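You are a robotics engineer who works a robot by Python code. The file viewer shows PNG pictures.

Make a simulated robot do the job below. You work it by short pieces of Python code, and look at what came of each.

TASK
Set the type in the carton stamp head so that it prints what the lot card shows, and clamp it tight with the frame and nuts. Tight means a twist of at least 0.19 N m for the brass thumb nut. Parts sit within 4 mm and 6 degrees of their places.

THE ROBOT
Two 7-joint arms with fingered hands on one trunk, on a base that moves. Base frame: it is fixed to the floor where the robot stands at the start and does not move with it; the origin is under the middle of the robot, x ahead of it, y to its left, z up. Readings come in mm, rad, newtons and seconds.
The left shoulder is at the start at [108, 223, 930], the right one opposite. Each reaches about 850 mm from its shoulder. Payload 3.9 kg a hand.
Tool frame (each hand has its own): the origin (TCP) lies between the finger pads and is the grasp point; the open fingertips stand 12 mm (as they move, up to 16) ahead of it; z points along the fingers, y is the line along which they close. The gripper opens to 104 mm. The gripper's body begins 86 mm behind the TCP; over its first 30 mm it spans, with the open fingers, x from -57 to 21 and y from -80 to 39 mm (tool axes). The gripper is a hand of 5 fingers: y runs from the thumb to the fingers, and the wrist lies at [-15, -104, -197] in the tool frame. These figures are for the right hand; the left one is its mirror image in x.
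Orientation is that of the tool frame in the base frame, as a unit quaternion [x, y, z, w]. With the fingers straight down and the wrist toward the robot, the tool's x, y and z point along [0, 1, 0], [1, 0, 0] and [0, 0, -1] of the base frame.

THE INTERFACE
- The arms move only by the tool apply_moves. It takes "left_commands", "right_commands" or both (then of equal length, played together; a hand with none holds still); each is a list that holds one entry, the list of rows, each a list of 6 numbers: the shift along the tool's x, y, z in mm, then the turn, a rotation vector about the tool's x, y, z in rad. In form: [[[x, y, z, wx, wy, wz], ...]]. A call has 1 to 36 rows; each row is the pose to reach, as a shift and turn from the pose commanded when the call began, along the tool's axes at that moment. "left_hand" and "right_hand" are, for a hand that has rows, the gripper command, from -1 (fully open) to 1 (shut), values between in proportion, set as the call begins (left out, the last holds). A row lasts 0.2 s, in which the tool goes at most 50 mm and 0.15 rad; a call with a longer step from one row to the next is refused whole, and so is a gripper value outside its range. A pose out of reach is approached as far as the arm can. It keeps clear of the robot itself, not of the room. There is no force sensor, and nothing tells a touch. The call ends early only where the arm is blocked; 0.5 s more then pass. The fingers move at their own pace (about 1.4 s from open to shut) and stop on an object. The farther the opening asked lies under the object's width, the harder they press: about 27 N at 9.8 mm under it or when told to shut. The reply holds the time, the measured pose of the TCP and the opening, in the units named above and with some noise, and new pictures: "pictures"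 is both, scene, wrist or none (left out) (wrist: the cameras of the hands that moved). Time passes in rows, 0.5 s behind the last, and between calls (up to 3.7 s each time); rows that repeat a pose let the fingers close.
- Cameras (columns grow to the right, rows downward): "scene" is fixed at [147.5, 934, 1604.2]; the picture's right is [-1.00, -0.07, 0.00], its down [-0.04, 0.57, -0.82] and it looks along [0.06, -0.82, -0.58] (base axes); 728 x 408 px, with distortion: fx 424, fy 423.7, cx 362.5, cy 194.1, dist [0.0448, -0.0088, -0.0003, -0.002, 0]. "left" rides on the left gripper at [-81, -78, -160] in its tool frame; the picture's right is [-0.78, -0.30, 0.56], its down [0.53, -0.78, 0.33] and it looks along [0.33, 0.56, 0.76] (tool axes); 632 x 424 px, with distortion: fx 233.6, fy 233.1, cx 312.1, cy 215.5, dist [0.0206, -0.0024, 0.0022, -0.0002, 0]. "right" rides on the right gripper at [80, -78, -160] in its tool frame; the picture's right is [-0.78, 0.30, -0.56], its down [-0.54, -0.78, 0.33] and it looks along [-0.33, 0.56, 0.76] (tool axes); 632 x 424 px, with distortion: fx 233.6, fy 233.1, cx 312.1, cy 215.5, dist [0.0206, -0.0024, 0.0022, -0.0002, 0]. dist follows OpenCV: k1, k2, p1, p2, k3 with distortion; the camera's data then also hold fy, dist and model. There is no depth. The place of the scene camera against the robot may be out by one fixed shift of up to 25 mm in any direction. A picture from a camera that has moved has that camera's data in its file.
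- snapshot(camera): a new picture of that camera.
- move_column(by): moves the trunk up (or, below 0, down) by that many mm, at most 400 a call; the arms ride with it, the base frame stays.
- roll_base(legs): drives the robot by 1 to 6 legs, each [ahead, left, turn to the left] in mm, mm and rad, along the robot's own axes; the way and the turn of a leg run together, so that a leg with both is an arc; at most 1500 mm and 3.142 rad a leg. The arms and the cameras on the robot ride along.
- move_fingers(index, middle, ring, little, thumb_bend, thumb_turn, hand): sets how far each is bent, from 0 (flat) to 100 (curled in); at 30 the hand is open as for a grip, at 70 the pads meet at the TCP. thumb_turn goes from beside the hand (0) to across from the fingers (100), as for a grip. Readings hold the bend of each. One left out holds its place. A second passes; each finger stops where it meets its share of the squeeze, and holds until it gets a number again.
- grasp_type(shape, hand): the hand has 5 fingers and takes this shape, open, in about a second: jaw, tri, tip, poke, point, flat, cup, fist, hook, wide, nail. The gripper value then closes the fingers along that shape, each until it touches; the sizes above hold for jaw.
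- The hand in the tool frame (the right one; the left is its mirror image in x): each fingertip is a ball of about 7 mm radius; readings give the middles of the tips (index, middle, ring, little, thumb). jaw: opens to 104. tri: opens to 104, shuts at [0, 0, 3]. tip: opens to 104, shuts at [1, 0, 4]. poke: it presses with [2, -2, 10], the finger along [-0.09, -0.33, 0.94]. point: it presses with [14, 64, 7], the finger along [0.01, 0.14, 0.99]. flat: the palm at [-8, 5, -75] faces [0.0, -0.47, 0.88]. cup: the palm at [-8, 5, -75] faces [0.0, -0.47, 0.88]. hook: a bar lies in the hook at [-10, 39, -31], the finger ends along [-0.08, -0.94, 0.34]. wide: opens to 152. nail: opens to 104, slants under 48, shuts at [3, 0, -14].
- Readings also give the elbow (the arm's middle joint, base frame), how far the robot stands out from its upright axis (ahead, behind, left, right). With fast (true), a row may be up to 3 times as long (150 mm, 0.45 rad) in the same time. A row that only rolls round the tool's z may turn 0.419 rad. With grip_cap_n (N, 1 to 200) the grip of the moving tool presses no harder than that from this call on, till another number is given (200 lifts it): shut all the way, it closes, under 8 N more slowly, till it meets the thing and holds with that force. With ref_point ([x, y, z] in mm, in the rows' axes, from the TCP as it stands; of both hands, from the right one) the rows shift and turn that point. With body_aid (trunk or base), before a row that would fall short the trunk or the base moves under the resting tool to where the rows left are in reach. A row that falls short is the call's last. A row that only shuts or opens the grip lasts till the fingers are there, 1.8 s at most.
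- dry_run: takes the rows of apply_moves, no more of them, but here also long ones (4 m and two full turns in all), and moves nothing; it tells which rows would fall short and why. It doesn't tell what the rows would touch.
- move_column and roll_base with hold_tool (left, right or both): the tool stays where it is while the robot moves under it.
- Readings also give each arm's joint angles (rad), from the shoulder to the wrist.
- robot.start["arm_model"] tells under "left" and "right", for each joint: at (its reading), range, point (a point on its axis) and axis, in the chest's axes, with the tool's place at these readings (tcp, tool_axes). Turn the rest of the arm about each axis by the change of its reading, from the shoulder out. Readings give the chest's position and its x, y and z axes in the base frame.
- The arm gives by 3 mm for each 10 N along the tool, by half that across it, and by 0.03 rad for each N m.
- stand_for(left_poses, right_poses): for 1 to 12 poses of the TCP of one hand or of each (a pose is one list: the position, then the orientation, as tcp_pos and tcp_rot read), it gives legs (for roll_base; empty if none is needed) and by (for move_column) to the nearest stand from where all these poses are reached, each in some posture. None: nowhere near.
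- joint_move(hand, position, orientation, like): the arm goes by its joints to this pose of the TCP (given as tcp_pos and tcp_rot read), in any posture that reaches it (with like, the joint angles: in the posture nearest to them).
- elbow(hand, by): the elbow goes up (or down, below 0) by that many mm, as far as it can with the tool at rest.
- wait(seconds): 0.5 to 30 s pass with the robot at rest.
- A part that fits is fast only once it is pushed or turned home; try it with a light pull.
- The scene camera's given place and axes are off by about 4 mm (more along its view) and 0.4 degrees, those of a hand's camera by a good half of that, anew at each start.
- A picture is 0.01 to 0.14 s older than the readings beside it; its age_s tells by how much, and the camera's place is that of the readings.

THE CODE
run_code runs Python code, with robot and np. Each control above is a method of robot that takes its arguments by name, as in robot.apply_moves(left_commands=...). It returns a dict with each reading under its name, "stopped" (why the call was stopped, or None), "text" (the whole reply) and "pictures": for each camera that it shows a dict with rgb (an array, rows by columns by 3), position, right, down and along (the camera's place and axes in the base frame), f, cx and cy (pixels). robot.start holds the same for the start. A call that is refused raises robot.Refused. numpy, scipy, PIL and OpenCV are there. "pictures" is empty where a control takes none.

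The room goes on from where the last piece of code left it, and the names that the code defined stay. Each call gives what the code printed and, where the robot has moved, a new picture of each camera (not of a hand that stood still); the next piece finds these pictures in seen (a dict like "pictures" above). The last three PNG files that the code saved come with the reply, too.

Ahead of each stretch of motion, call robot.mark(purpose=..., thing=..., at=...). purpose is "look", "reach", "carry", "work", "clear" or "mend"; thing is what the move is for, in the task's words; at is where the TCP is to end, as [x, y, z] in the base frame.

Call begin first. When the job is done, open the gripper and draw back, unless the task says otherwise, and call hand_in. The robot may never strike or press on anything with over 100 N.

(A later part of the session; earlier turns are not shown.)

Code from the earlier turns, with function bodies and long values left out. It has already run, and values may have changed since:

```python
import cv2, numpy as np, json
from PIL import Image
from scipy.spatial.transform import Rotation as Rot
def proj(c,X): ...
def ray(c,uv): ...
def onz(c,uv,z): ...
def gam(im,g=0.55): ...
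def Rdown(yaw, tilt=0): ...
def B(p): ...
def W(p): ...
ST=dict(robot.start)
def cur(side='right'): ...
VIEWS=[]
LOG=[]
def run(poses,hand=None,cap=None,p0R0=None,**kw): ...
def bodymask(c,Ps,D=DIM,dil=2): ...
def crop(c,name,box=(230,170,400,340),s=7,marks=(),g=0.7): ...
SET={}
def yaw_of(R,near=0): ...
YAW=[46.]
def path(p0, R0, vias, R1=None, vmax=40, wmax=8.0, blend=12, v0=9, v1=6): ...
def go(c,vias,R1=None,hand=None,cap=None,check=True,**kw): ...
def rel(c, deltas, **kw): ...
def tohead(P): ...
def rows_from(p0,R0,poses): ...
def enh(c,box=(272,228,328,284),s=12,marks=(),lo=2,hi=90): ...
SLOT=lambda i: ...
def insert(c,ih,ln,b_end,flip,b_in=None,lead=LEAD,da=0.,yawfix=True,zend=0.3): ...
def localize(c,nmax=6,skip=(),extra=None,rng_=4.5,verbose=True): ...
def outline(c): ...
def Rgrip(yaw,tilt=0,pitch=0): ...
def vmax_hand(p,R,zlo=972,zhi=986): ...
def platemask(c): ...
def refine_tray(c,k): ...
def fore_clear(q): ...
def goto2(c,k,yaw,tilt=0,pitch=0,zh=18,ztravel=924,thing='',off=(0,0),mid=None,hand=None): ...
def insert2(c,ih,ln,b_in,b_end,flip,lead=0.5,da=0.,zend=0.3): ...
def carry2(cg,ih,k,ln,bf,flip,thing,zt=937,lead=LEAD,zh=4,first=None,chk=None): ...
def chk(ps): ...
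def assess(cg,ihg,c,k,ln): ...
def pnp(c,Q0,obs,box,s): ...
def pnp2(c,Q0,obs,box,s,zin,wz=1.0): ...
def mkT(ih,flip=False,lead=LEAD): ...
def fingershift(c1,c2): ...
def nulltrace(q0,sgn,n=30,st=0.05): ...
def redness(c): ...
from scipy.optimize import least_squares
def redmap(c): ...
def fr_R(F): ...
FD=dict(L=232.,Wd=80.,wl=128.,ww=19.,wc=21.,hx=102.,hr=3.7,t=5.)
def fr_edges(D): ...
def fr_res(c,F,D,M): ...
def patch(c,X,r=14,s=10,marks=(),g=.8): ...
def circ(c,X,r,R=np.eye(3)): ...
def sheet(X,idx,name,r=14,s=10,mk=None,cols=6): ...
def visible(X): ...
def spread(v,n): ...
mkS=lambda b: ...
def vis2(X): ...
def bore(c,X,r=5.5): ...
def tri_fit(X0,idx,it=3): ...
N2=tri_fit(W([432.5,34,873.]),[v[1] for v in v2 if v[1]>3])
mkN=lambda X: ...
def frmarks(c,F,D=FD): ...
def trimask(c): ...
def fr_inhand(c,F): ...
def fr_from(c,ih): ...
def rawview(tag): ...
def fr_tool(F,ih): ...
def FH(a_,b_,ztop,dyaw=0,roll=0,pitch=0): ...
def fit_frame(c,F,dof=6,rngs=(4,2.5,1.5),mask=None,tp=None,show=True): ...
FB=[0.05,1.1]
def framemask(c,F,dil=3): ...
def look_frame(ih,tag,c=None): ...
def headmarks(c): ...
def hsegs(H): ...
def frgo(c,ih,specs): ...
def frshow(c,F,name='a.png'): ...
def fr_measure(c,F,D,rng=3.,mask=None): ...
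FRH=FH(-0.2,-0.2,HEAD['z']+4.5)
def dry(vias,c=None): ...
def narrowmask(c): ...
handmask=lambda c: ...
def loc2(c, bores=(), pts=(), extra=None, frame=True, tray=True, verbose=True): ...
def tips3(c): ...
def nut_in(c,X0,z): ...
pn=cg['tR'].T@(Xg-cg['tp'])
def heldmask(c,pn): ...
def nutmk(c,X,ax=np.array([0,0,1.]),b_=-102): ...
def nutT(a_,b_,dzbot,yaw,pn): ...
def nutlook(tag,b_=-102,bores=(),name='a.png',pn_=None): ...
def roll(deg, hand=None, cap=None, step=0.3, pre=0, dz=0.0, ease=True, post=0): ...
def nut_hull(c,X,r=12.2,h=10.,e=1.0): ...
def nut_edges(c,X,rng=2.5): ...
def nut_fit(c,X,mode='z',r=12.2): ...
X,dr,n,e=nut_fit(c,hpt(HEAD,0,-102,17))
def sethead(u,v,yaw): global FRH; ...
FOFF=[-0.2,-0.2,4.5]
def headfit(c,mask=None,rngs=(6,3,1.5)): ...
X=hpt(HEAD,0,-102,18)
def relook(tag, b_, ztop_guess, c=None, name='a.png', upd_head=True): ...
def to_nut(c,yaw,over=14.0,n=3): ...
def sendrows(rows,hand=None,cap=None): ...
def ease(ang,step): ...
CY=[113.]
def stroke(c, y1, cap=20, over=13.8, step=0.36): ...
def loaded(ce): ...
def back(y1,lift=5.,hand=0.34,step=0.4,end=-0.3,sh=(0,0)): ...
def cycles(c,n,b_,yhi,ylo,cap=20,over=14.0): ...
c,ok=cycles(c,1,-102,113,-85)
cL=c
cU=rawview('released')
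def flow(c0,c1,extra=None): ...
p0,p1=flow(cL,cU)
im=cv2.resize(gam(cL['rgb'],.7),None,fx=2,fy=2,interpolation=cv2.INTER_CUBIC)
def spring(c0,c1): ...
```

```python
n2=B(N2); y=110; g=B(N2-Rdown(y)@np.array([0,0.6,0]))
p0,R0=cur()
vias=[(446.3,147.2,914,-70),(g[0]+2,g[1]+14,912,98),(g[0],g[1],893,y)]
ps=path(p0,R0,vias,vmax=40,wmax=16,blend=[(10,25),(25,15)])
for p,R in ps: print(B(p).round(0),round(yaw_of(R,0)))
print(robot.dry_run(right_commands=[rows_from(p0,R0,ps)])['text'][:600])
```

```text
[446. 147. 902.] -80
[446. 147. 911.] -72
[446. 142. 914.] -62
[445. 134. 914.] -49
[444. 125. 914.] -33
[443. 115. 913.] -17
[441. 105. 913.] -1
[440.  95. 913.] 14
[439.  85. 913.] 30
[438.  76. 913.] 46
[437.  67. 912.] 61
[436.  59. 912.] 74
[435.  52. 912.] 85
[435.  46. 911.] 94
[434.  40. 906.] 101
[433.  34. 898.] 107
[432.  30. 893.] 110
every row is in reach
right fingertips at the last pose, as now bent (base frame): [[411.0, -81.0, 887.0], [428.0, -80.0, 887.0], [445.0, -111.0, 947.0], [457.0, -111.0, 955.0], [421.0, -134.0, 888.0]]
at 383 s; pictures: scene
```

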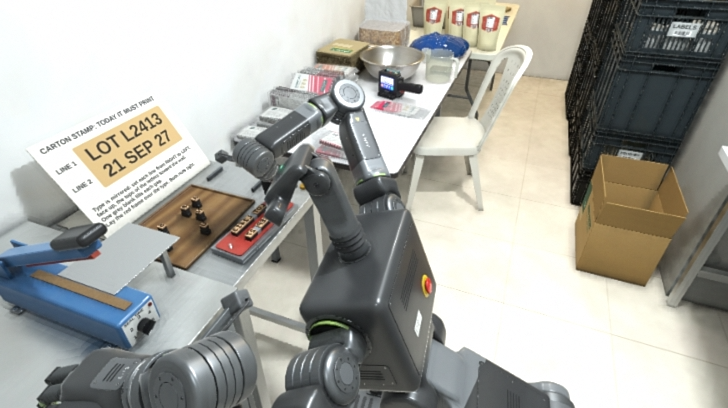

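```python
sethead(450.8-FOFF[0],247.8-FOFF[1],-3.73)
robot.mark(purpose='reach',thing='brass thumb nut',at=[float(x) for x in W(np.array([g[0],g[1],871.]))])
r=run(ps,hand=0.31,p0R0=(p0,R0)); YAW[0]=110; CY[0]=110
c=rawview('hover N2'); X,uv=nut_in(c,N2,N2[2]); X2,dr,n,e=nut_fit(c,X,'xy')
print('nut by bore',B(X).round(2),'by outline',B(X2).round(2),dr,n,e,'tool',B(c['tp']).round(2),fore_clear(ST['right_joint angles']))
Image.fromarray(np.hstack([crop(c,None,box=(255,215,345,305),s=8,g=.6,marks=m_) for m_ in ([],[circ(c,X,12),circ(c,X,3),circ(c,X-[0,0,10],12)]+tips3(c))])).save('a.png')
```

```text
Traceback (most recent call last):
  File "code180", line 4, in <module>
    r=run(ps,hand=0.31,p0R0=(p0,R0)); YAW[0]=110; CY[0]=110
  File "code15", line 10, in run
    r=upd(robot.apply_moves(**a_))
          ~~~~~~~~~~~~~~~~~^^^^^^
Refused: row 3 steps farther than a row can; nothing moved
at 383 s; pictures: scene
```

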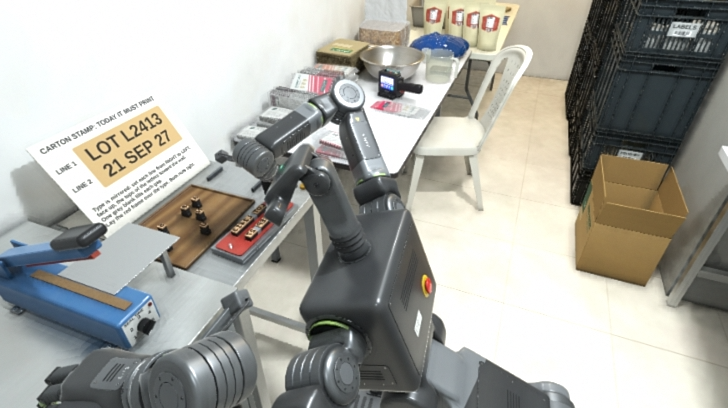

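```python
vias=[(446.3,147.2,914,-76),(g[0]+2,g[1]+12,912,100),(g[0],g[1],893,110)]
r=go(None,vias,hand=0.31,vmax=40,wmax=8.3,blend=[(10,25),(25,15)]); CY[0]=110
c=rawview('hover N2'); X,uv=nut_in(c,N2,N2[2]); X2,dr,n,e=nut_fit(c,X,'xy')
print('nut by bore',B(X).round(2),'by outline',B(X2).round(2),dr,n,e,'tool',B(c['tp']).round(2),fore_clear(ST['right_joint angles']))
Image.fromarray(np.hstack([crop(c,None,box=(255,215,345,305),s=8,g=.6,marks=m_) for m_ in ([],[circ(c,X,12),circ(c,X,3),circ(c,X-[0,0,10],12)]+tips3(c))])).save('a.png')
```

```text
t 390.3 B [432.1  30.8 890. ] err [-0.2  1.1 -3. ] rot err deg [ 0.11  0.04 -0.05] gap 35.9 tips [8.2, 24.5, 3.7] [-0.5, -25.9, 2.6] q [2.36, 1.449, -1.543, 1.742, 2.389, -1.864, -1.218] stopped None
29 rows
nut by bore [431.41  31.91 870.27] by outline [431.24  32.05 870.27] -0.48619151873518074 28 0.238276567165362 tool [431.1   30.18 891.02] 30.1
at 390 s; pictures: scene, right, a.png
```

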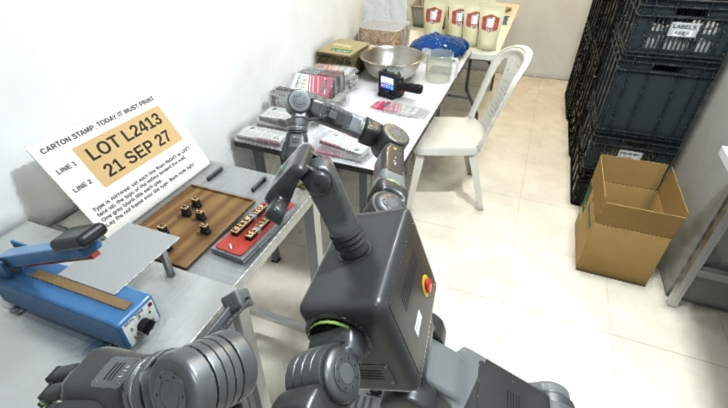

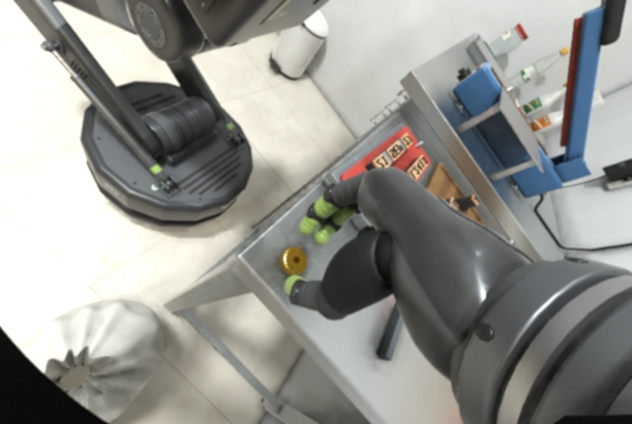

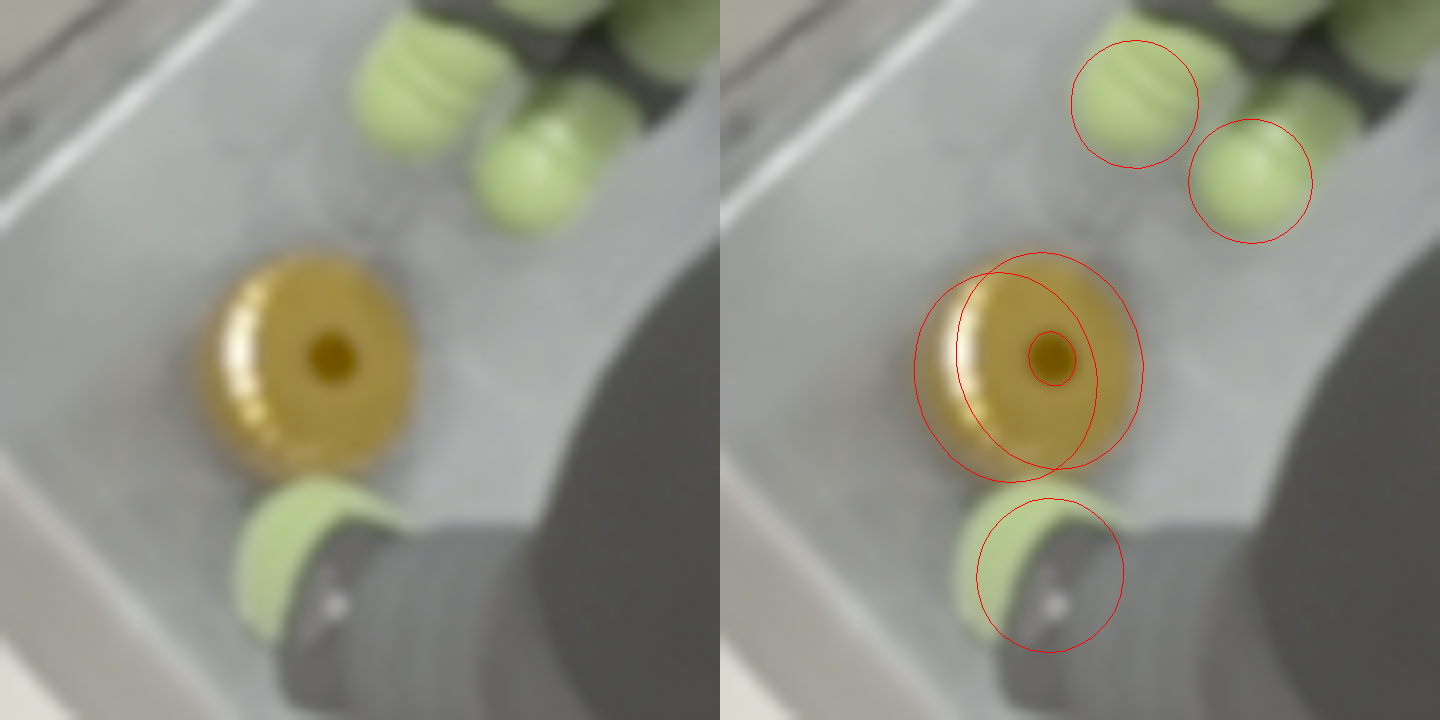

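```python
q=np.array(ST['right_joint angles'])
for d in (0,10,20,30,40,50,70): print(110-d,fore_clear(q+np.r_[np.zeros(6),np.radians(d)]))
for L in LOG[-16:]: print(L['t'],B(L['p']).round(0),round(yaw_of(L['R'],0)),fore_clear(L['r']['right_joint angles']),L['r']['right_joint angles'],L['r']['right_elbow'],L['r']['chest position'],L['r']['trunk travel left (down, up)'])
```

```text
110 30.1
100 45.1
90 59.1
80 71.7
70 82.4
60 91.4
40 103.2
308.7 [453.  80. 872.] 110 42.2 [2.217, 1.351, -1.489, 1.787, 2.356, -1.717, -1.168] [195.2, -225.8, 962.8] [179.1, 326.8, 947.7] [-76.0, 315.0]
310.3 [453.  80. 872.] 110 42.2 [2.215, 1.351, -1.489, 1.787, 2.358, -1.716, -1.168] [195.2, -225.8, 962.8] [179.1, 327.0, 947.6] [-76.0, 315.0]
312.1 [461. 146. 910.] 110 58.3 [2.29, 1.19, -1.475, 1.789, 2.398, -1.646, -1.0] [248.0, -216.9, 989.4] [179.7, 328.2, 947.1] [-76.0, 315.0]
313.0 [462. 146. 904.] 110 58.3 [2.276, 1.199, -1.477, 1.801, 2.391, -1.635, -1.009] [241.4, -213.2, 986.1] [179.6, 328.3, 947.1] [-76.0, 315.0]
313.7 [459. 146. 901.] 110 57.7 [2.271, 1.201, -1.477, 1.806, 2.391, -1.635, -1.018] [239.7, -217.4, 979.6] [179.8, 328.4, 947.0] [-76.0, 315.0]
314.4 [459. 145. 900.] 110 57.8 [2.265, 1.201, -1.478, 1.806, 2.388, -1.632, -1.019] [239.7, -217.4, 979.6] [179.3, 328.5, 947.2] [-76.0, 315.0]
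331.4 [462. 145. 922.] 113 53.0 [2.365, 1.159, -1.522, 1.744, 2.447, -1.691, -1.042] [250.8, -209.5, 994.6] [183.3, 326.5, 942.8] [-76.0, 315.0]
336.6 [435. 277. 900.] -5 105.5 [2.648, 0.742, -1.627, 2.34, 1.63, -1.656, 1.768] [323.5, -136.6, 1103.1] [181.5, 327.9, 944.3] [-76.0, 315.0]
342.2 [434. 280. 874.] -5 105.5 [2.609, 0.73, -1.677, 2.389, 1.56, -1.62, 1.831] [330.9, -135.4, 1095.5] [181.0, 327.7, 946.1] [-76.0, 315.0]
345.9 [434. 280. 874.] -5 105.5 [2.609, 0.73, -1.677, 2.391, 1.562, -1.621, 1.833] [330.9, -135.4, 1095.5] [181.0, 327.8, 946.1] [-76.0, 315.0]
347.6 [452. 248. 874.] 0 105.5 [2.578, 0.897, -1.681, 2.393, 1.504, -1.573, 1.595] [297.8, -171.2, 1067.8] [181.2, 328.1, 946.1] [-76.0, 315.0]
349.3 [454. 247. 874.] 0 105.5 [2.576, 0.902, -1.681, 2.391, 1.503, -1.571, 1.587] [299.0, -172.6, 1065.2] [181.2, 327.4, 946.1] [-76.0, 315.0]
350.4 [454. 244. 917.] 0 105.5 [2.637, 0.899, -1.609, 2.309, 1.611, -1.627, 1.504] [285.3, -165.4, 1077.2] [181.0, 327.5, 946.1] [-76.0, 315.0]
354.6 [451. 146. 912.] 113 55.6 [2.262, 1.192, -1.433, 1.808, 2.414, -1.674, -1.018] [244.0, -215.9, 985.1] [179.2, 328.6, 947.2] [-76.0, 315.0]
355.6 [452. 147. 896.] 113 56.2 [2.232, 1.203, -1.44, 1.834, 2.389, -1.646, -1.03] [241.6, -215.8, 976.8] [179.3, 328.6, 947.3] [-76.0, 315.0]
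390.3 [432.  31. 890.] 110 30.1 [2.36, 1.449, -1.543, 1.742, 2.389, -1.864, -1.218] [165.8, -225.6, 956.7] [181.5, 326.1, 942.5] [-76.0, 315.0]
at 390 s; pictures: none, as the robot has not moved
```

```python
Xn=(X+X2)/2; g=B(Xn-Rdown(76)@np.array([0,0.6,0]))
r=go(c,[(g[0],g[1],884,92),(g[0],g[1],873.3,76)],wmax=8.3,v0=20,v1=12,blend=6); CY[0]=76
c=rawview('at N2'); X,uv=nut_in(c,np.r_[c['tp'][:2],N2[2]],N2[2]); X2,dr,n,e=nut_fit(c,X,'xy')
print('nut by bore',B(X).round(2),'by outline',B(X2).round(2),dr,n,e,'tool',B(c['tp']).round(2),'in tool',(c['tR'].T@(X-c['tp'])).round(2),fore_clear(ST['right_joint angles']))
Image.fromarray(np.hstack([crop(c,None,box=(255,205,345,295),s=8,g=.6,marks=m_) for m_ in ([],[circ(c,X,12),circ(c,X,3),circ(c,X-[0,0,10],12)]+tips3(c))])).save('a.png')
```

```text
t 392.1 B [432.8  30.8 873.3] err [ 1.6 -0.6  0. ] rot err deg [ 0.   -0.11 -0.16] gap 35.9 tips [8.2, 24.5, 3.7] [-0.5, -25.9, 2.6] q [2.337, 1.639, -1.487, 1.939, 2.21, -1.585, -0.745] stopped None
7 rows
nut by bore [432.95  30.57 870.27] by outline [432.8   30.63 870.27] -0.3345538688494889 18 0.2434882211822382 tool [432.13  30.03 872.96] in tool [-0.66  0.72  2.7 ] 77.7
at 392 s; pictures: scene, right, a.png
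```

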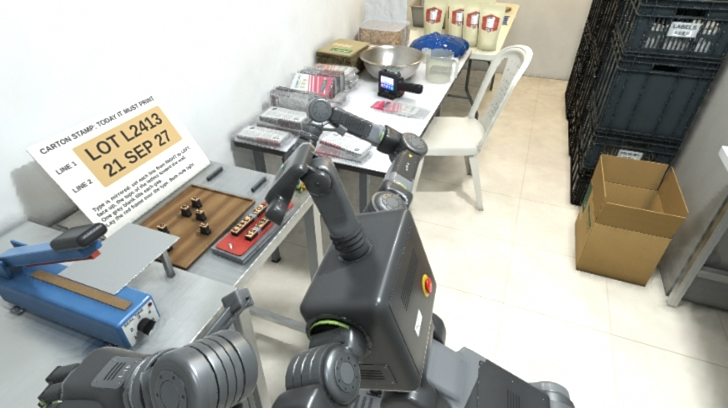

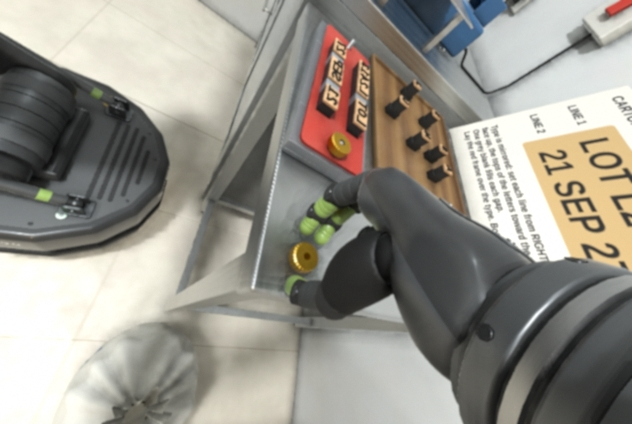

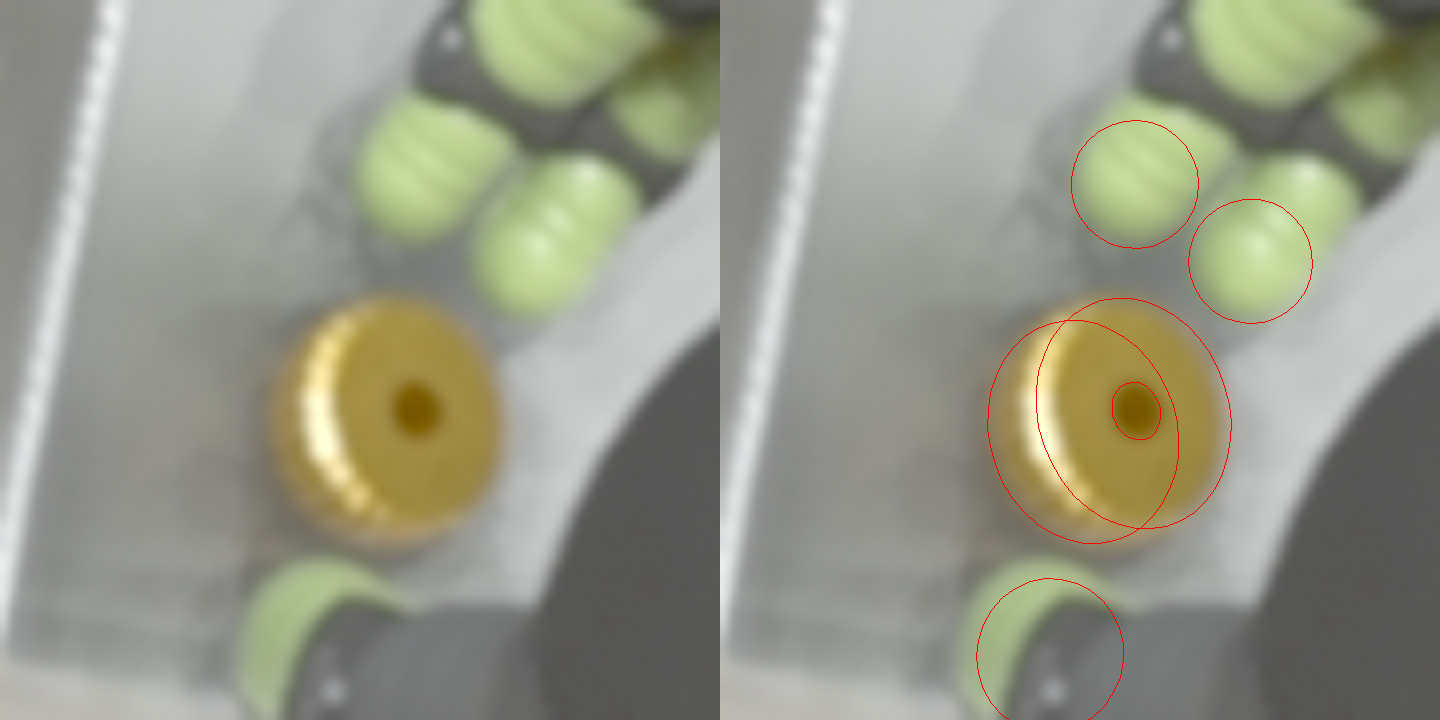

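```python
r=sendrows([[-0.4,0.2,1.7,0,0,0]]*3,1,12); print(r['time_s'],r['right_finger_gap'],r['right_fingertips'],B(cur()[0]).round(1))
c=rawview('grip N2'); X,uv=nut_in(c,np.r_[c['tp'][:2],N2[2]],N2[2]); pn2=c['tR'].T@(X-c['tp']); print('nut in tool',pn2.round(2),uv)
T=c['tips'][[0,1,4]]; s=least_squares(lambda x:np.hypot(T[:,0]-x[0],T[:,1]-x[1])-x[2],[0,0,17]); print('tips circle',s.x.round(2))
Image.fromarray(np.hstack([crop(c,None,box=(255,205,345,295),s=8,g=.6,marks=m_) for m_ in ([],[circ(c,X,12),circ(c,X,3),circ(c,X-[0,0,10],12)]+tips3(c))])).save('a.png')
```

```text
393.2 20.0 [[8.3, 15.9, 3.6], [-8.4, 15.7, 3.5], [-24.9, -6.3, -55.0], [-36.0, -7.3, -62.1], [0.1, -18.6, 3.5]] [433.5  31.3 872.2]
nut in tool [-0.07  0.5   1.56] [306.696 255.486]
tips circle [ 0.14 -0.39 18.21]
at 393 s; pictures: scene, right, a.png
```

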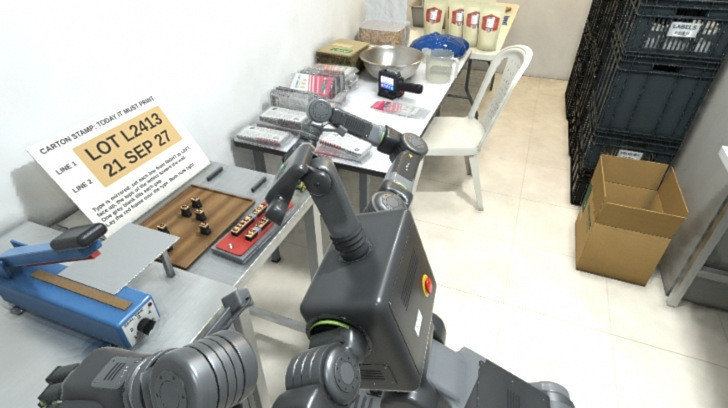

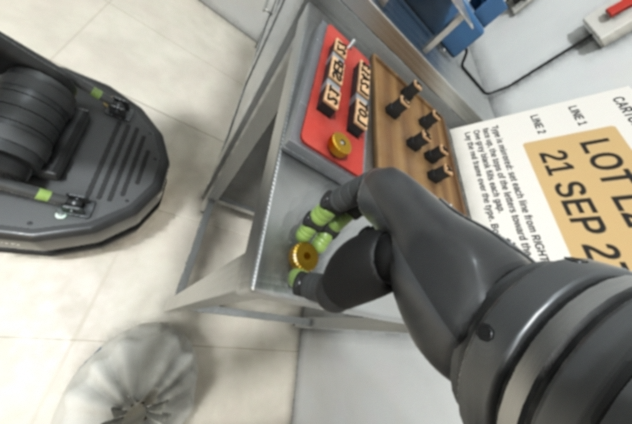

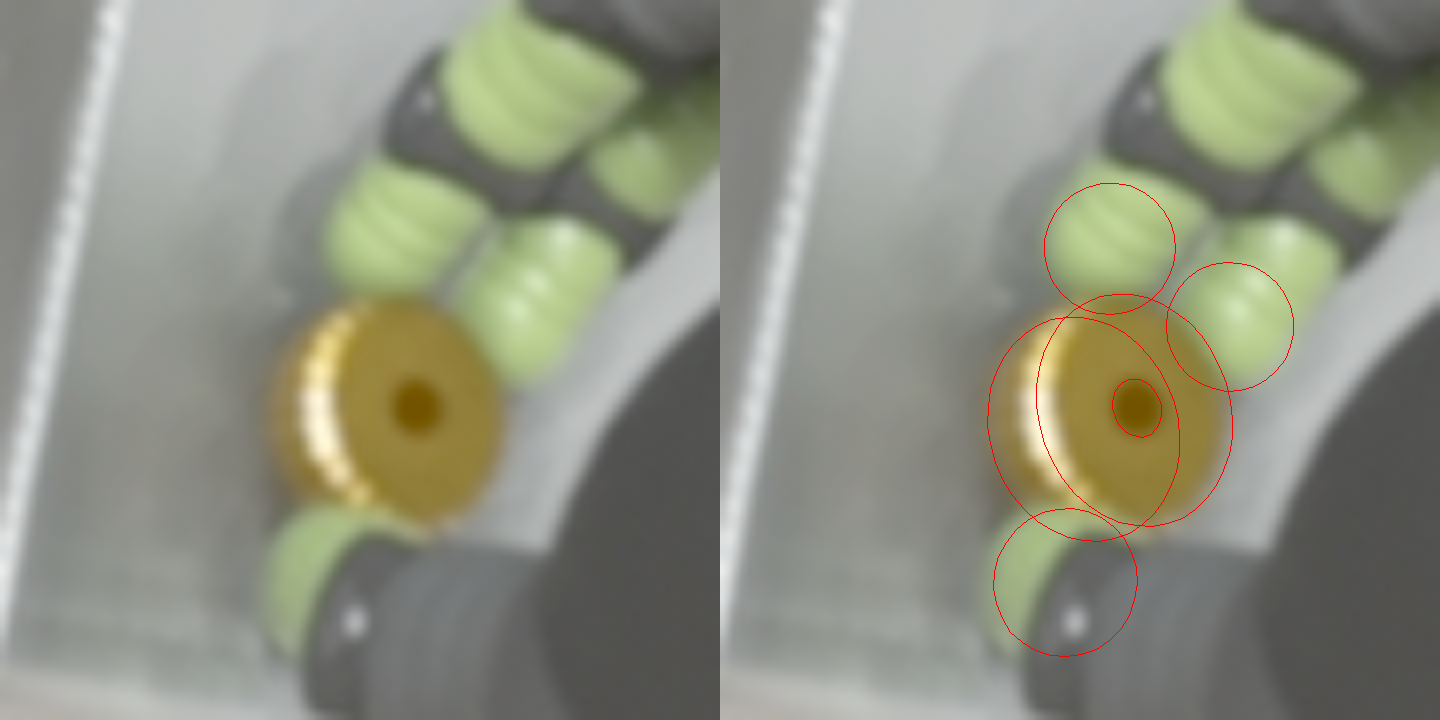

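```python
pn1=pn.copy(); pn=pn2.copy()
pg,Rg=nutT(0,102,5.5,116,pn); g=B(pg); print(g)
robot.mark(purpose='carry',thing='brass thumb nut',at=[float(x) for x in nutT(0,102,-6,116,pn)[0]])
b0=B(c['tp'])
r=go(c,[(b0[0],b0[1],922,76),(g[0],g[1]-6,922,116),(g[0],g[1],g[2],116)],blend=[(30,40),(25,10)]); CY[0]=116
print(fore_clear(ST['right_joint angles']))
c=rawview('hover stud L')
def frfit(c,extra=None,rngs=(5,2.5,1.5),wz=0.35):
    mask=narrowmask(c)|bodymask(c,list(SET.values()),dil=1)|platemask(c)
    if extra is not None: mask=mask|extra
    F=FRH.copy(); D=dict(FD); D['t']=FB[1]
    for rg in rngs:
        M=fr_measure(c,F,FD,rg,mask)
        s=least_squares(lambda x:np.r_[fr_res(c,np.r_[x,0,0],D,M)+FB[0],(x[2]-FRH[2])*wz],F[:4],loss='soft_l1',f_scale=.3); F=np.r_[s.x,0,0]
    J=s.jac; sd=np.sqrt(np.diag(np.linalg.pinv(J.T@J)))*0.3
    print('frame',F[:4].round(2),len(M),'sd',sd.round(2),'rms %.2f'%np.sqrt(np.mean(s.fun**2))); return F,M
F,M=frfit(c,heldmask(c,pn))
Image.fromarray(crop(c,None,box=(210,170,410,370),s=5,g=.7,marks=frmarks(c,F) if True else [])).save('a.png')
```

```text
[457.792 349.304 911.141]
t 397.1 B [459.3 350.2 910. ] err [ 1.5  0.9 -1.1] rot err deg [-0.26  0.02 -0.32] gap 17.3 tips [9.0, 15.0, 4.4] [0.2, -16.9, 2.3] q [2.253, 0.675, -1.445, 1.745, 2.334, -1.37, -0.747] stopped None
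14 rows
86.1
frame [450.12 247.82 883.59 -93.56] 34 sd [0.05 0.26 0.2  0.05] rms 0.10
at 397 s; pictures: scene, right, a.png
```

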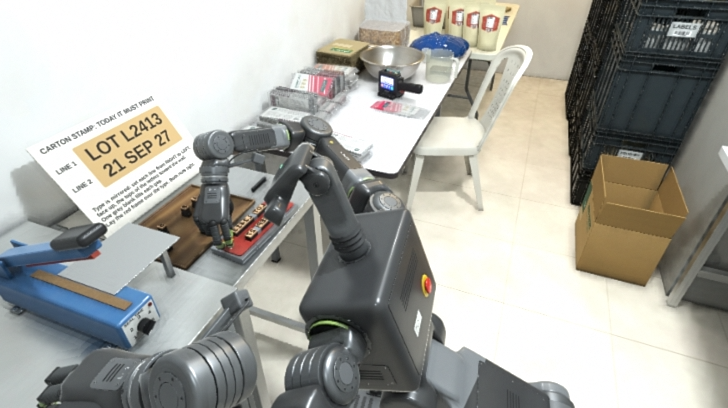

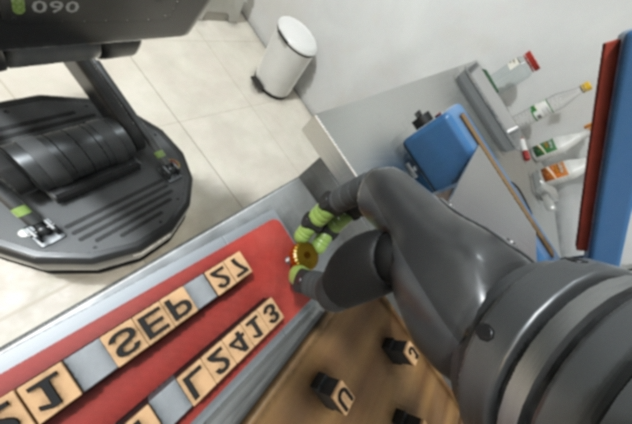

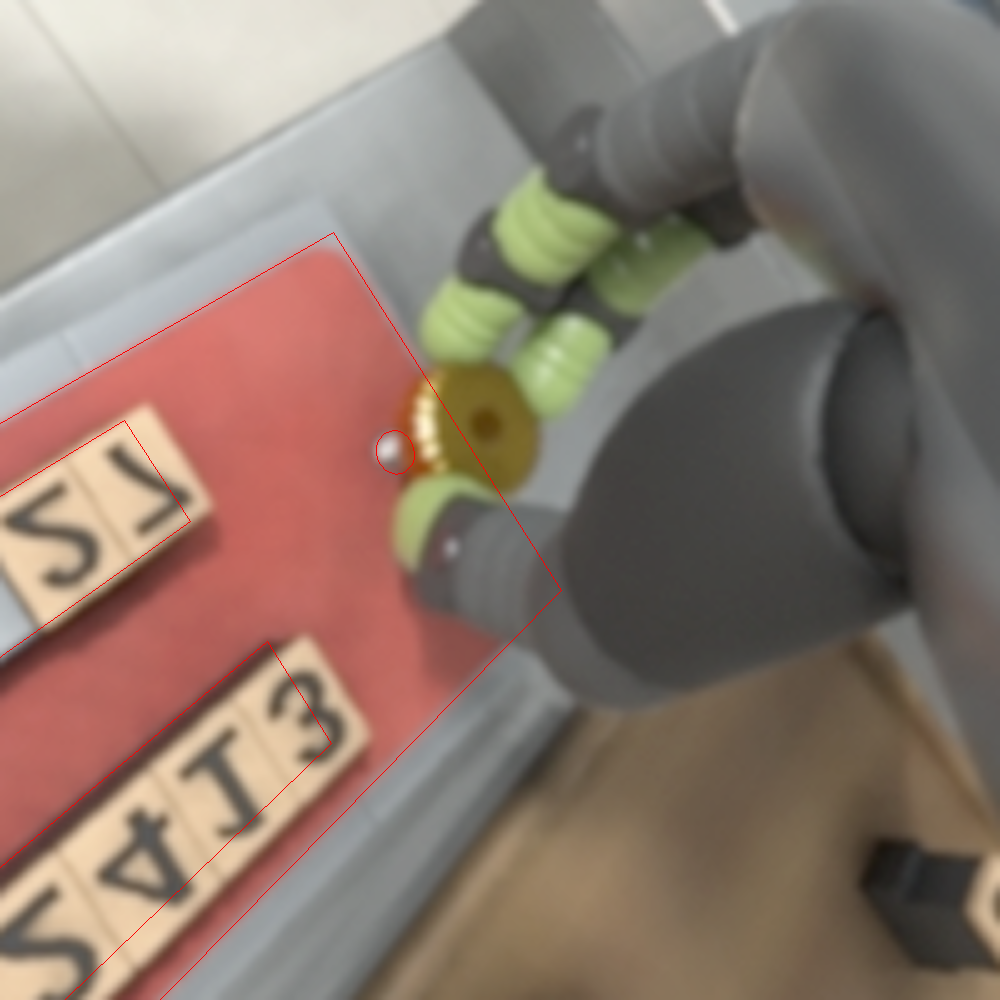

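```python
def studax(F,b_):
    o,R=fr_R(F); return o+R@[-b_,0,0]+R@np.array([FOFF[1],-FOFF[0],0])
ax=studax(F,102); uvb=bore(c,c['tp']+c['tR']@pn,5)
T=c['tips'][[0,1,4]]; s=least_squares(lambda x:np.hypot(T[:,0]-x[0],T[:,1]-x[1])-x[2],[0,0,17]); print('tips circle',s.x.round(2))
for zt in (0.5,1.0,1.5,2.0,2.5):
    z=(c['tp']+c['tR']@np.r_[0,0,zt])[2]; Xb=np.array(onz(c,uvb,z)).ravel(); print(zt,'bore in tool',(c['tR'].T@(Xb-c['tp'])).round(2),'bore-axis B',B(Xb-ax).round(2))
print('bore px',uvb,'tool',B(c['tp']).round(2),'axis',B(ax).round(2),FOFF, 'tilt',np.degrees(B(Rot.from_matrix(c['tR']@Rdown(116).T).as_rotvec())).round(2))
X=np.array(onz(c,uvb,(c['tp']+c['tR']@pn)[2])).ravel()
Image.fromarray(np.hstack([crop(c,None,box=(272,228,332,288),s=12,g=.6,marks=m_) for m_ in ([],[circ(c,X,12),circ(c,X,3),circ(c,X-[0,0,10],12),circ(c,ax,3),circ(c,ax+[0,0,11.7],3)])])).save('a.png')
```

```text
tips circle [ 0.26  0.25 17.15]
0.5 bore in tool [0.71 0.69 0.5 ] bore-axis B [ 1.53  1.02 27.12]
1.0 bore in tool [0.47 0.94 1.  ] bore-axis B [ 1.64  1.35 26.62]
1.5 bore in tool [0.22 1.2  1.5 ] bore-axis B [ 1.75  1.69 26.12]
2.0 bore in tool [-0.02  1.45  2.  ] bore-axis B [ 1.86  2.02 25.62]
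2.5 bore in tool [-0.27  1.7   2.5 ] bore-axis B [ 1.97  2.35 25.12]
bore px [306.718 254.564] tool [459.13 350.52 911.21] axis [456.66 349.81 883.59] [-0.2, -0.2, 4.8] tilt [-0.19  0.07 -0.3 ]
at 397 s; pictures: a.png
```

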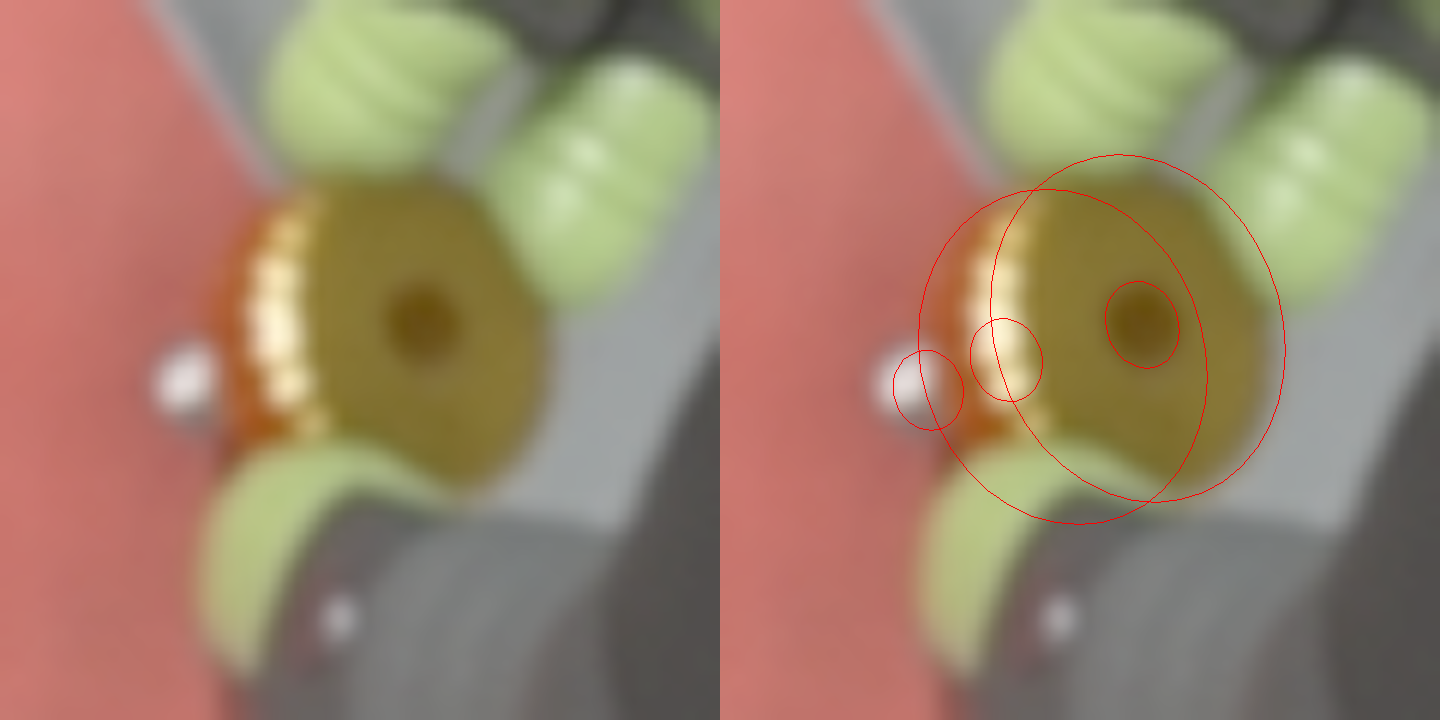

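```python
sethead(F[0]-FOFF[0],F[1]-FOFF[1],F[3]+90)
r=rel(c,[(-1.95,-1.7,-1.0),(-1.95,-1.7,-3.5),(-1.95,-1.7,-6),(-1.95,-1.7,-8)])
def heldlook(tag,b_=102,name='a.png'):
    c=rawview(tag); F,M=frfit(c,heldmask(c,pn)); ax=studax(F,b_); uvb=bore(c,c['tp']+c['tR']@pn,5)
    X=np.array(onz(c,uvb,(c['tp']+c['tR']@pn)[2])).ravel()
    r_=least_squares(lambda z:proj(c,ax+[0,0,z[0]])-uvb,[X[2]-ax[2]])
    print('bore px',uvb.round(2),'held: bore-axis',B(X-ax).round(2),'| on axis: top over frame %.2f miss px %.2f'%(r_.x[0],np.linalg.norm(r_.fun)),'tool over frame %.2f'%(c['tp'][2]-F[2]),'tool',B(c['tp']).round(1),c['tips'][[0,1,4]].tolist())
    c['F']=F; c['ax']=ax; c['nut']=ax+[0,0,r_.x[0]]
    Image.fromarray(np.hstack([crop(c,None,box=(272,228,332,288),s=12,g=.6,marks=m_) for m_ in ([],[circ(c,X,12),circ(c,X,3),circ(c,X-[0,0,10],12),circ(c,ax,3),circ(c,ax+[0,0,11.7],3)])])).save(name)
    return c
c=heldlook('on stud L')
```

```text
t 398.2 B [458.3 347.2 905.9] err [ 1.2 -1.6  2.7] rot err deg [ 0.33 -0.14  0.21] gap 17.3 tips [9.2, 13.8, 3.9] [0.2, -16.9, 2.3] q [2.241, 0.688, -1.442, 1.759, 2.328, -1.365, -0.754] stopped None
frame [450.87 247.48 881.84 -93.35] 34 sd [0.05 0.27 0.19 0.05] rms 0.08
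bore px [307.63 254.78] held: bore-axis [ 1.04 -0.28 22.85] | on axis: top over frame 22.91 miss px 1.31 tool over frame 24.41 tool [458.1 347.6 906.3] [[9.2, 13.8, 3.9], [-9.4, 12.7, 2.7], [0.2, -16.9, 2.3]]
at 398 s; pictures: scene, right, a.png
```

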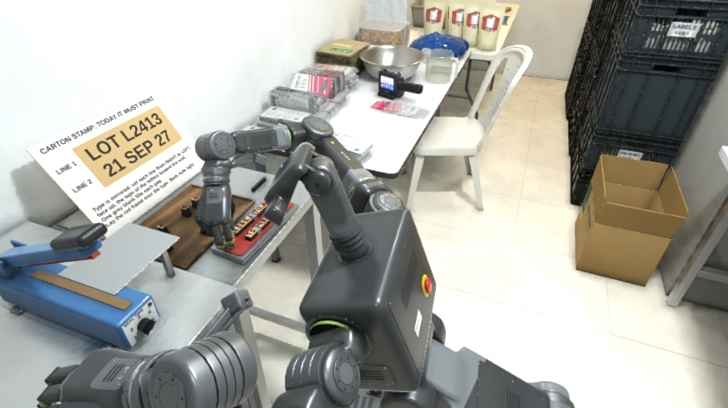

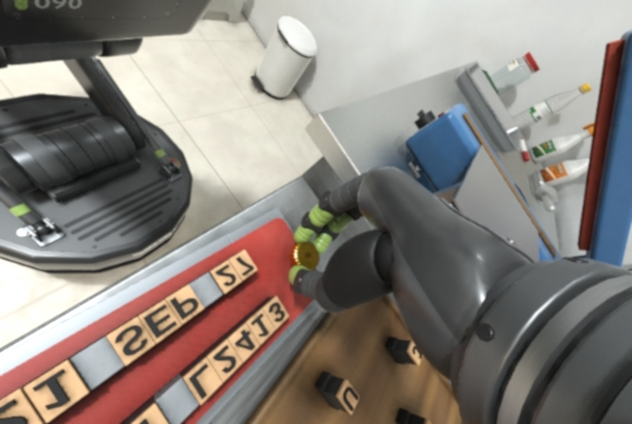

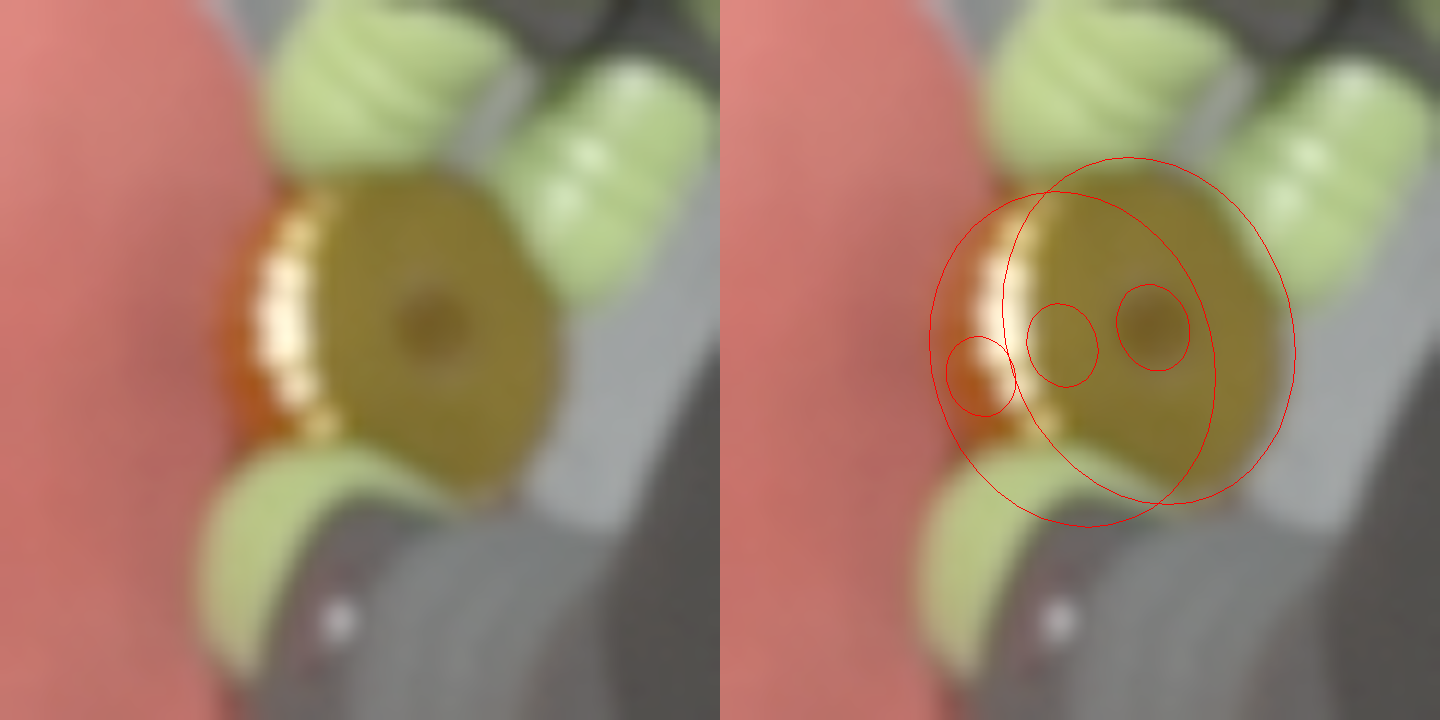

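```python
for L in LOG:
    if 310<L['t']<315: print(L['t'],B(L['p']).round(1),'tgt',B(L['tgt'][0]).round(1),np.array(L['rows'])[-1].round(2))
idx=[i for i,v in enumerate(VIEWS) if 138<=i<=152]
for i in idx:
    v=VIEWS[i]; print(i,v['tag'],B(v['tcp']).round(1),B(v['tp']).round(1),round(yaw_of(v['R'],0),1),v.get('uvb'),v.get('ztop'))
```

```text
310.3 [453.2  80.5 871.9] tgt [453.   79.9 870.4] [-0. -0.  1.  0.  0.  0.]
312.1 [461.2 145.9 910. ] tgt [460.3 145.  909.8] [-28.76  58.33 -38.99   0.    -0.01  -0.  ]
313.0 [462.  146.  904.4] tgt [460.3 145.  902.8] [ 0.71  0.38  6.48 -0.    0.   -0.  ]
313.7 [458.9 145.5 900.6] tgt [460.3 145.  900.6] [ 0.41  0.15  2.55 -0.    0.   -0.  ]
314.4 [458.8 145.4 900.1] tgt [460.2 145.  898.1] [-0.38  0.05  2.58 -0.    0.    0.  ]
138 frame in [462.5 246.3 892.6] [461.3 247.  891.9] 0.6 None None
139 frame rel [462.1 247.1 890.2] [461.1 247.2 888.6] 0.5 None None
140 hover N1 [453.   79.6 897.7] [452.3  78.1 897.3] 110.1 None None
141 at N1 [453.4  80.  872.4] [453.   79.9 871.4] 109.9 None None
142 grip N1 [453.2  80.5 871.9] [452.9  80.4 870.9] 109.9 None None
143 over stud R [461.2 145.9 910. ] [461.1 144.9 909.3] 109.8 None None
144 on stud R [462.  146.  904.4] [460.8 145.  903.2] 109.9 [307.298 255.759] 25.090148709407224
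145 on stud R [458.9 145.5 900.6] [459.9 144.8 900.7] 110.4 [307.475 255.908] 22.056963496539613
146 on stud R [458.8 145.4 900.1] [460.2 145.2 899.5] 110.3 [307.637 256.081] 21.585814147357173
147 turn R [462.  145.3 897.2] [460.1 145.8 898.6] 10.3 [307.828 256.046] 20.476353346937376
148 turn R [461.8 144.8 896.8] [460.5 144.8 897.1] -85.0 [305.932 255.799] 17.85949256130955
149 back R [459.1 145.7 898.6] [459.8 145.3 896.2] 113.4 [308.499 256.236] 19.31678561602209
150 turn R [460.2 145.  896.1] [462.1 144.3 896.1] -85.1 [309.036 256.453] 19.72396110600933
151 back R [461.9 145.7 895.5] [460.2 145.8 895.6] 113.2 [305.515 258.432] 14.64293758539588
152 moved [461.9 145.7 895.5] [460.6 145.2 895.4] 113.2 None None
at 398 s; pictures: none, as the robot has not moved
```

```python
cH=VIEWS[-2]; print(cH['tag'],c['tag'])
def spring2(c0,c1):
    g0=cv2.cvtColor(c0['rgb'].astype(np.uint8),cv2.COLOR_RGB2GRAY); g1=cv2.cvtColor(c1['rgb'].astype(np.uint8),cv2.COLOR_RGB2GRAY)
    p0=cv2.goodFeaturesToTrack(g0,500,0.01,6); p1,st,er=cv2.calcOpticalFlowPyrLK(g0,g1,p0,None,winSize=(13,13),maxLevel=3)
    pb,_,_=cv2.calcOpticalFlowPyrLK(g1,g0,p1,None,winSize=(13,13),maxLevel=3)
    k=(st[:,0]==1)&(np.linalg.norm(pb-p0,axis=2)[:,0]<0.2); p0,p1=p0[k,0],p1[k,0]
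    hm=cv2.dilate((narrowmask(c0)|narrowmask(c1)).astype(np.uint8),np.ones((15,15),np.uint8))>0
    k=~hm[p0[:,1].astype(int),p0[:,0].astype(int)]; p0,p1=p0[k],p1[k]
    d=np.array(ray(c0,p0)); P0=c0['position']; zt=np.mean([s[2] for s in SET.values()])
    Xt=P0+d*((zt-P0[2])/d[:,2])[:,None]; H=np.array([tohead(B(x))[:2] for x in Xt]); on=(abs(H[:,0])<33)&(abs(H[:,0])>9)&(abs(H[:,1])<63)&(d[:,2]<0)
    Xf=P0+d*((100-P0[2])/d[:,2])[:,None]; Xb=np.array([B(x) for x in P0+d*((860-P0[2])/d[:,2])[:,None]]); far=(d[:,2]<0)&((Xb[:,0]<385)|(Xb[:,1]<-5))&(Xb[:,1]<400)
    X=np.where(on[:,None],Xt,Xf)[on|far]; p1=p1[on|far]
    def f(x):
        R=Rot.from_rotvec(W(np.radians(x[:3]))).as_matrix(); Y=(X-c0['tp']-W(x[3:]))@R+c0['tp']
        return (proj(c0,Y)-p1).ravel()
    s=least_squares(f,np.zeros(6),loss='soft_l1',f_scale=.15)
    print('type pts',int(on.sum()),'far',int(far.sum()),'turn deg (u,v,z)',s.x[:3].round(3),'TCP shift',s.x[3:].round(2),'mad %.2f'%np.median(abs(s.fun))); return s.x
x=spring2(cH,c); print(np.mean([s[2] for s in SET.values()]))
ims=[enh(v,box=(278,232,328,282),s=9) for v in (VIEWS[-3],cH,c)]; ims2=[enh(VIEWS[i],box=(278,232,328,282),s=9) for i in (143,144,145)]
Image.fromarray(np.vstack([np.hstack(ims),np.hstack(ims2)])).save('a.png')
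```

```text
hover stud L on stud L
type pts 108 far 112 turn deg (u,v,z) [ 0.234 -0.176  0.131] TCP shift [-1.47 -2.59 -3.51] mad 0.13
895.0825939560394
at 398 s; pictures: a.png
```

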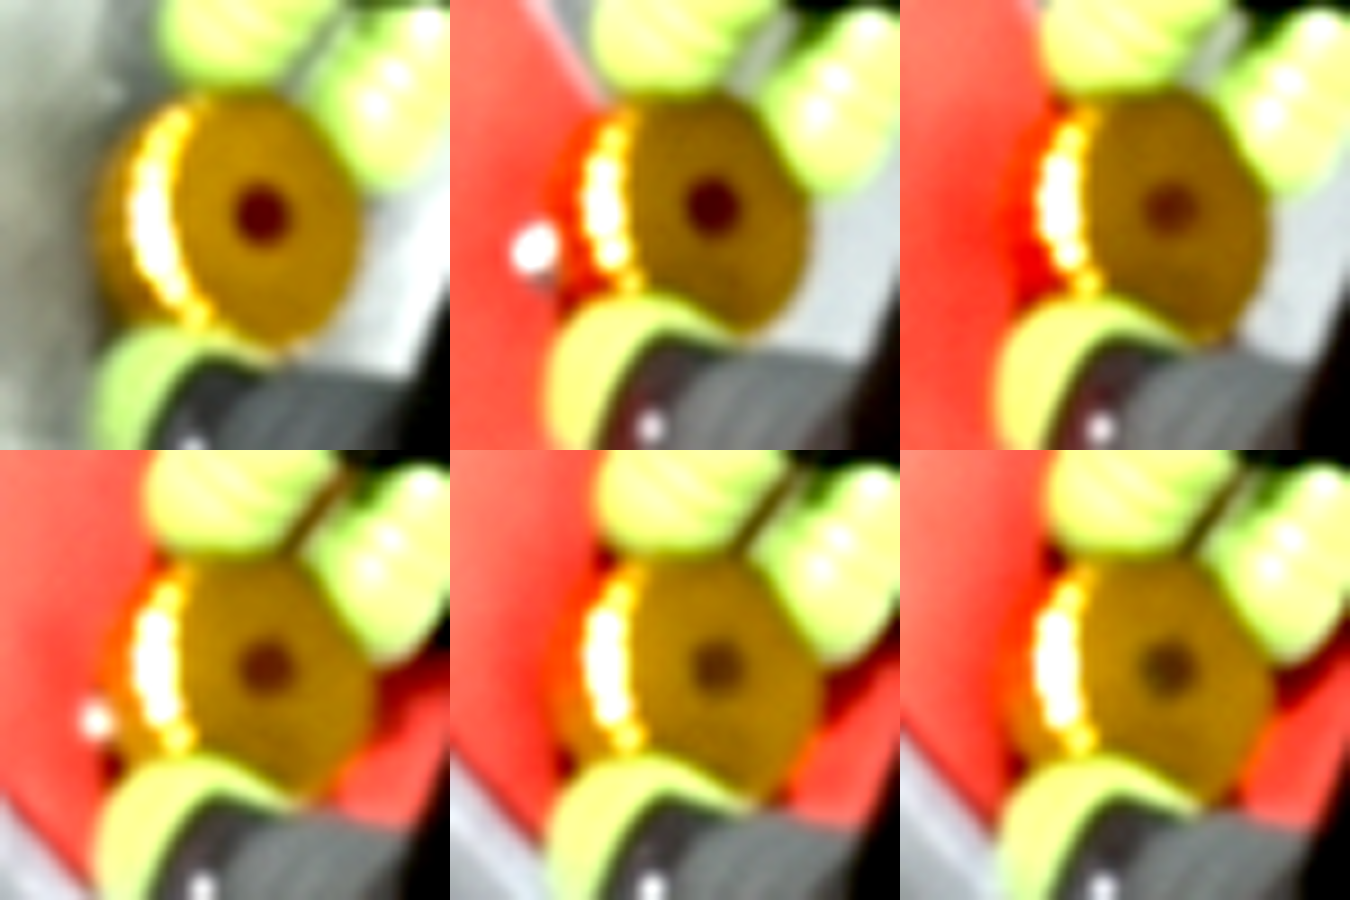

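```python
cS=c
r=rel(c,[(-0.2,0.3,4.0),(-0.4,0.75,5.3)])
c=heldlook('above stud L'); x=spring2(cH,c)
print('wanted shift from hover', (1.9*np.array([-0.945,0.336])+1.7*np.array([-0.336,-0.945])).round(2))
```

```text
t 399.0 B [456.9 349.3 908.9] err [-0.8  1.  -2.7] rot err deg [-0.44  0.2   0.03] gap 16.8 tips [9.2, 13.8, 3.9] [0.2, -16.9, 2.3] q [2.244, 0.684, -1.436, 1.758, 2.33, -1.374, -0.749] stopped None
frame [448.87 247.47 881.73 -93.48] 33 sd [0.05 0.28 0.2  0.05] rms 0.09
bore px [306.68 255.1 ] held: bore-axis [-0.44 -0.73 24.26] | on axis: top over frame 23.08 miss px 0.23 tool over frame 25.82 tool [455.2 348.1 907.5] [[9.2, 13.8, 3.9], [-9.4, 12.7, 2.7], [0.2, -16.9, 2.3]]
type pts 109 far 117 turn deg (u,v,z) [ 0.047 -0.043  0.472] TCP shift [-2.69 -2.2  -1.85] mad 0.10
wanted shift from hover [-2.37 -0.97]
at 399 s; pictures: scene, a.png
```

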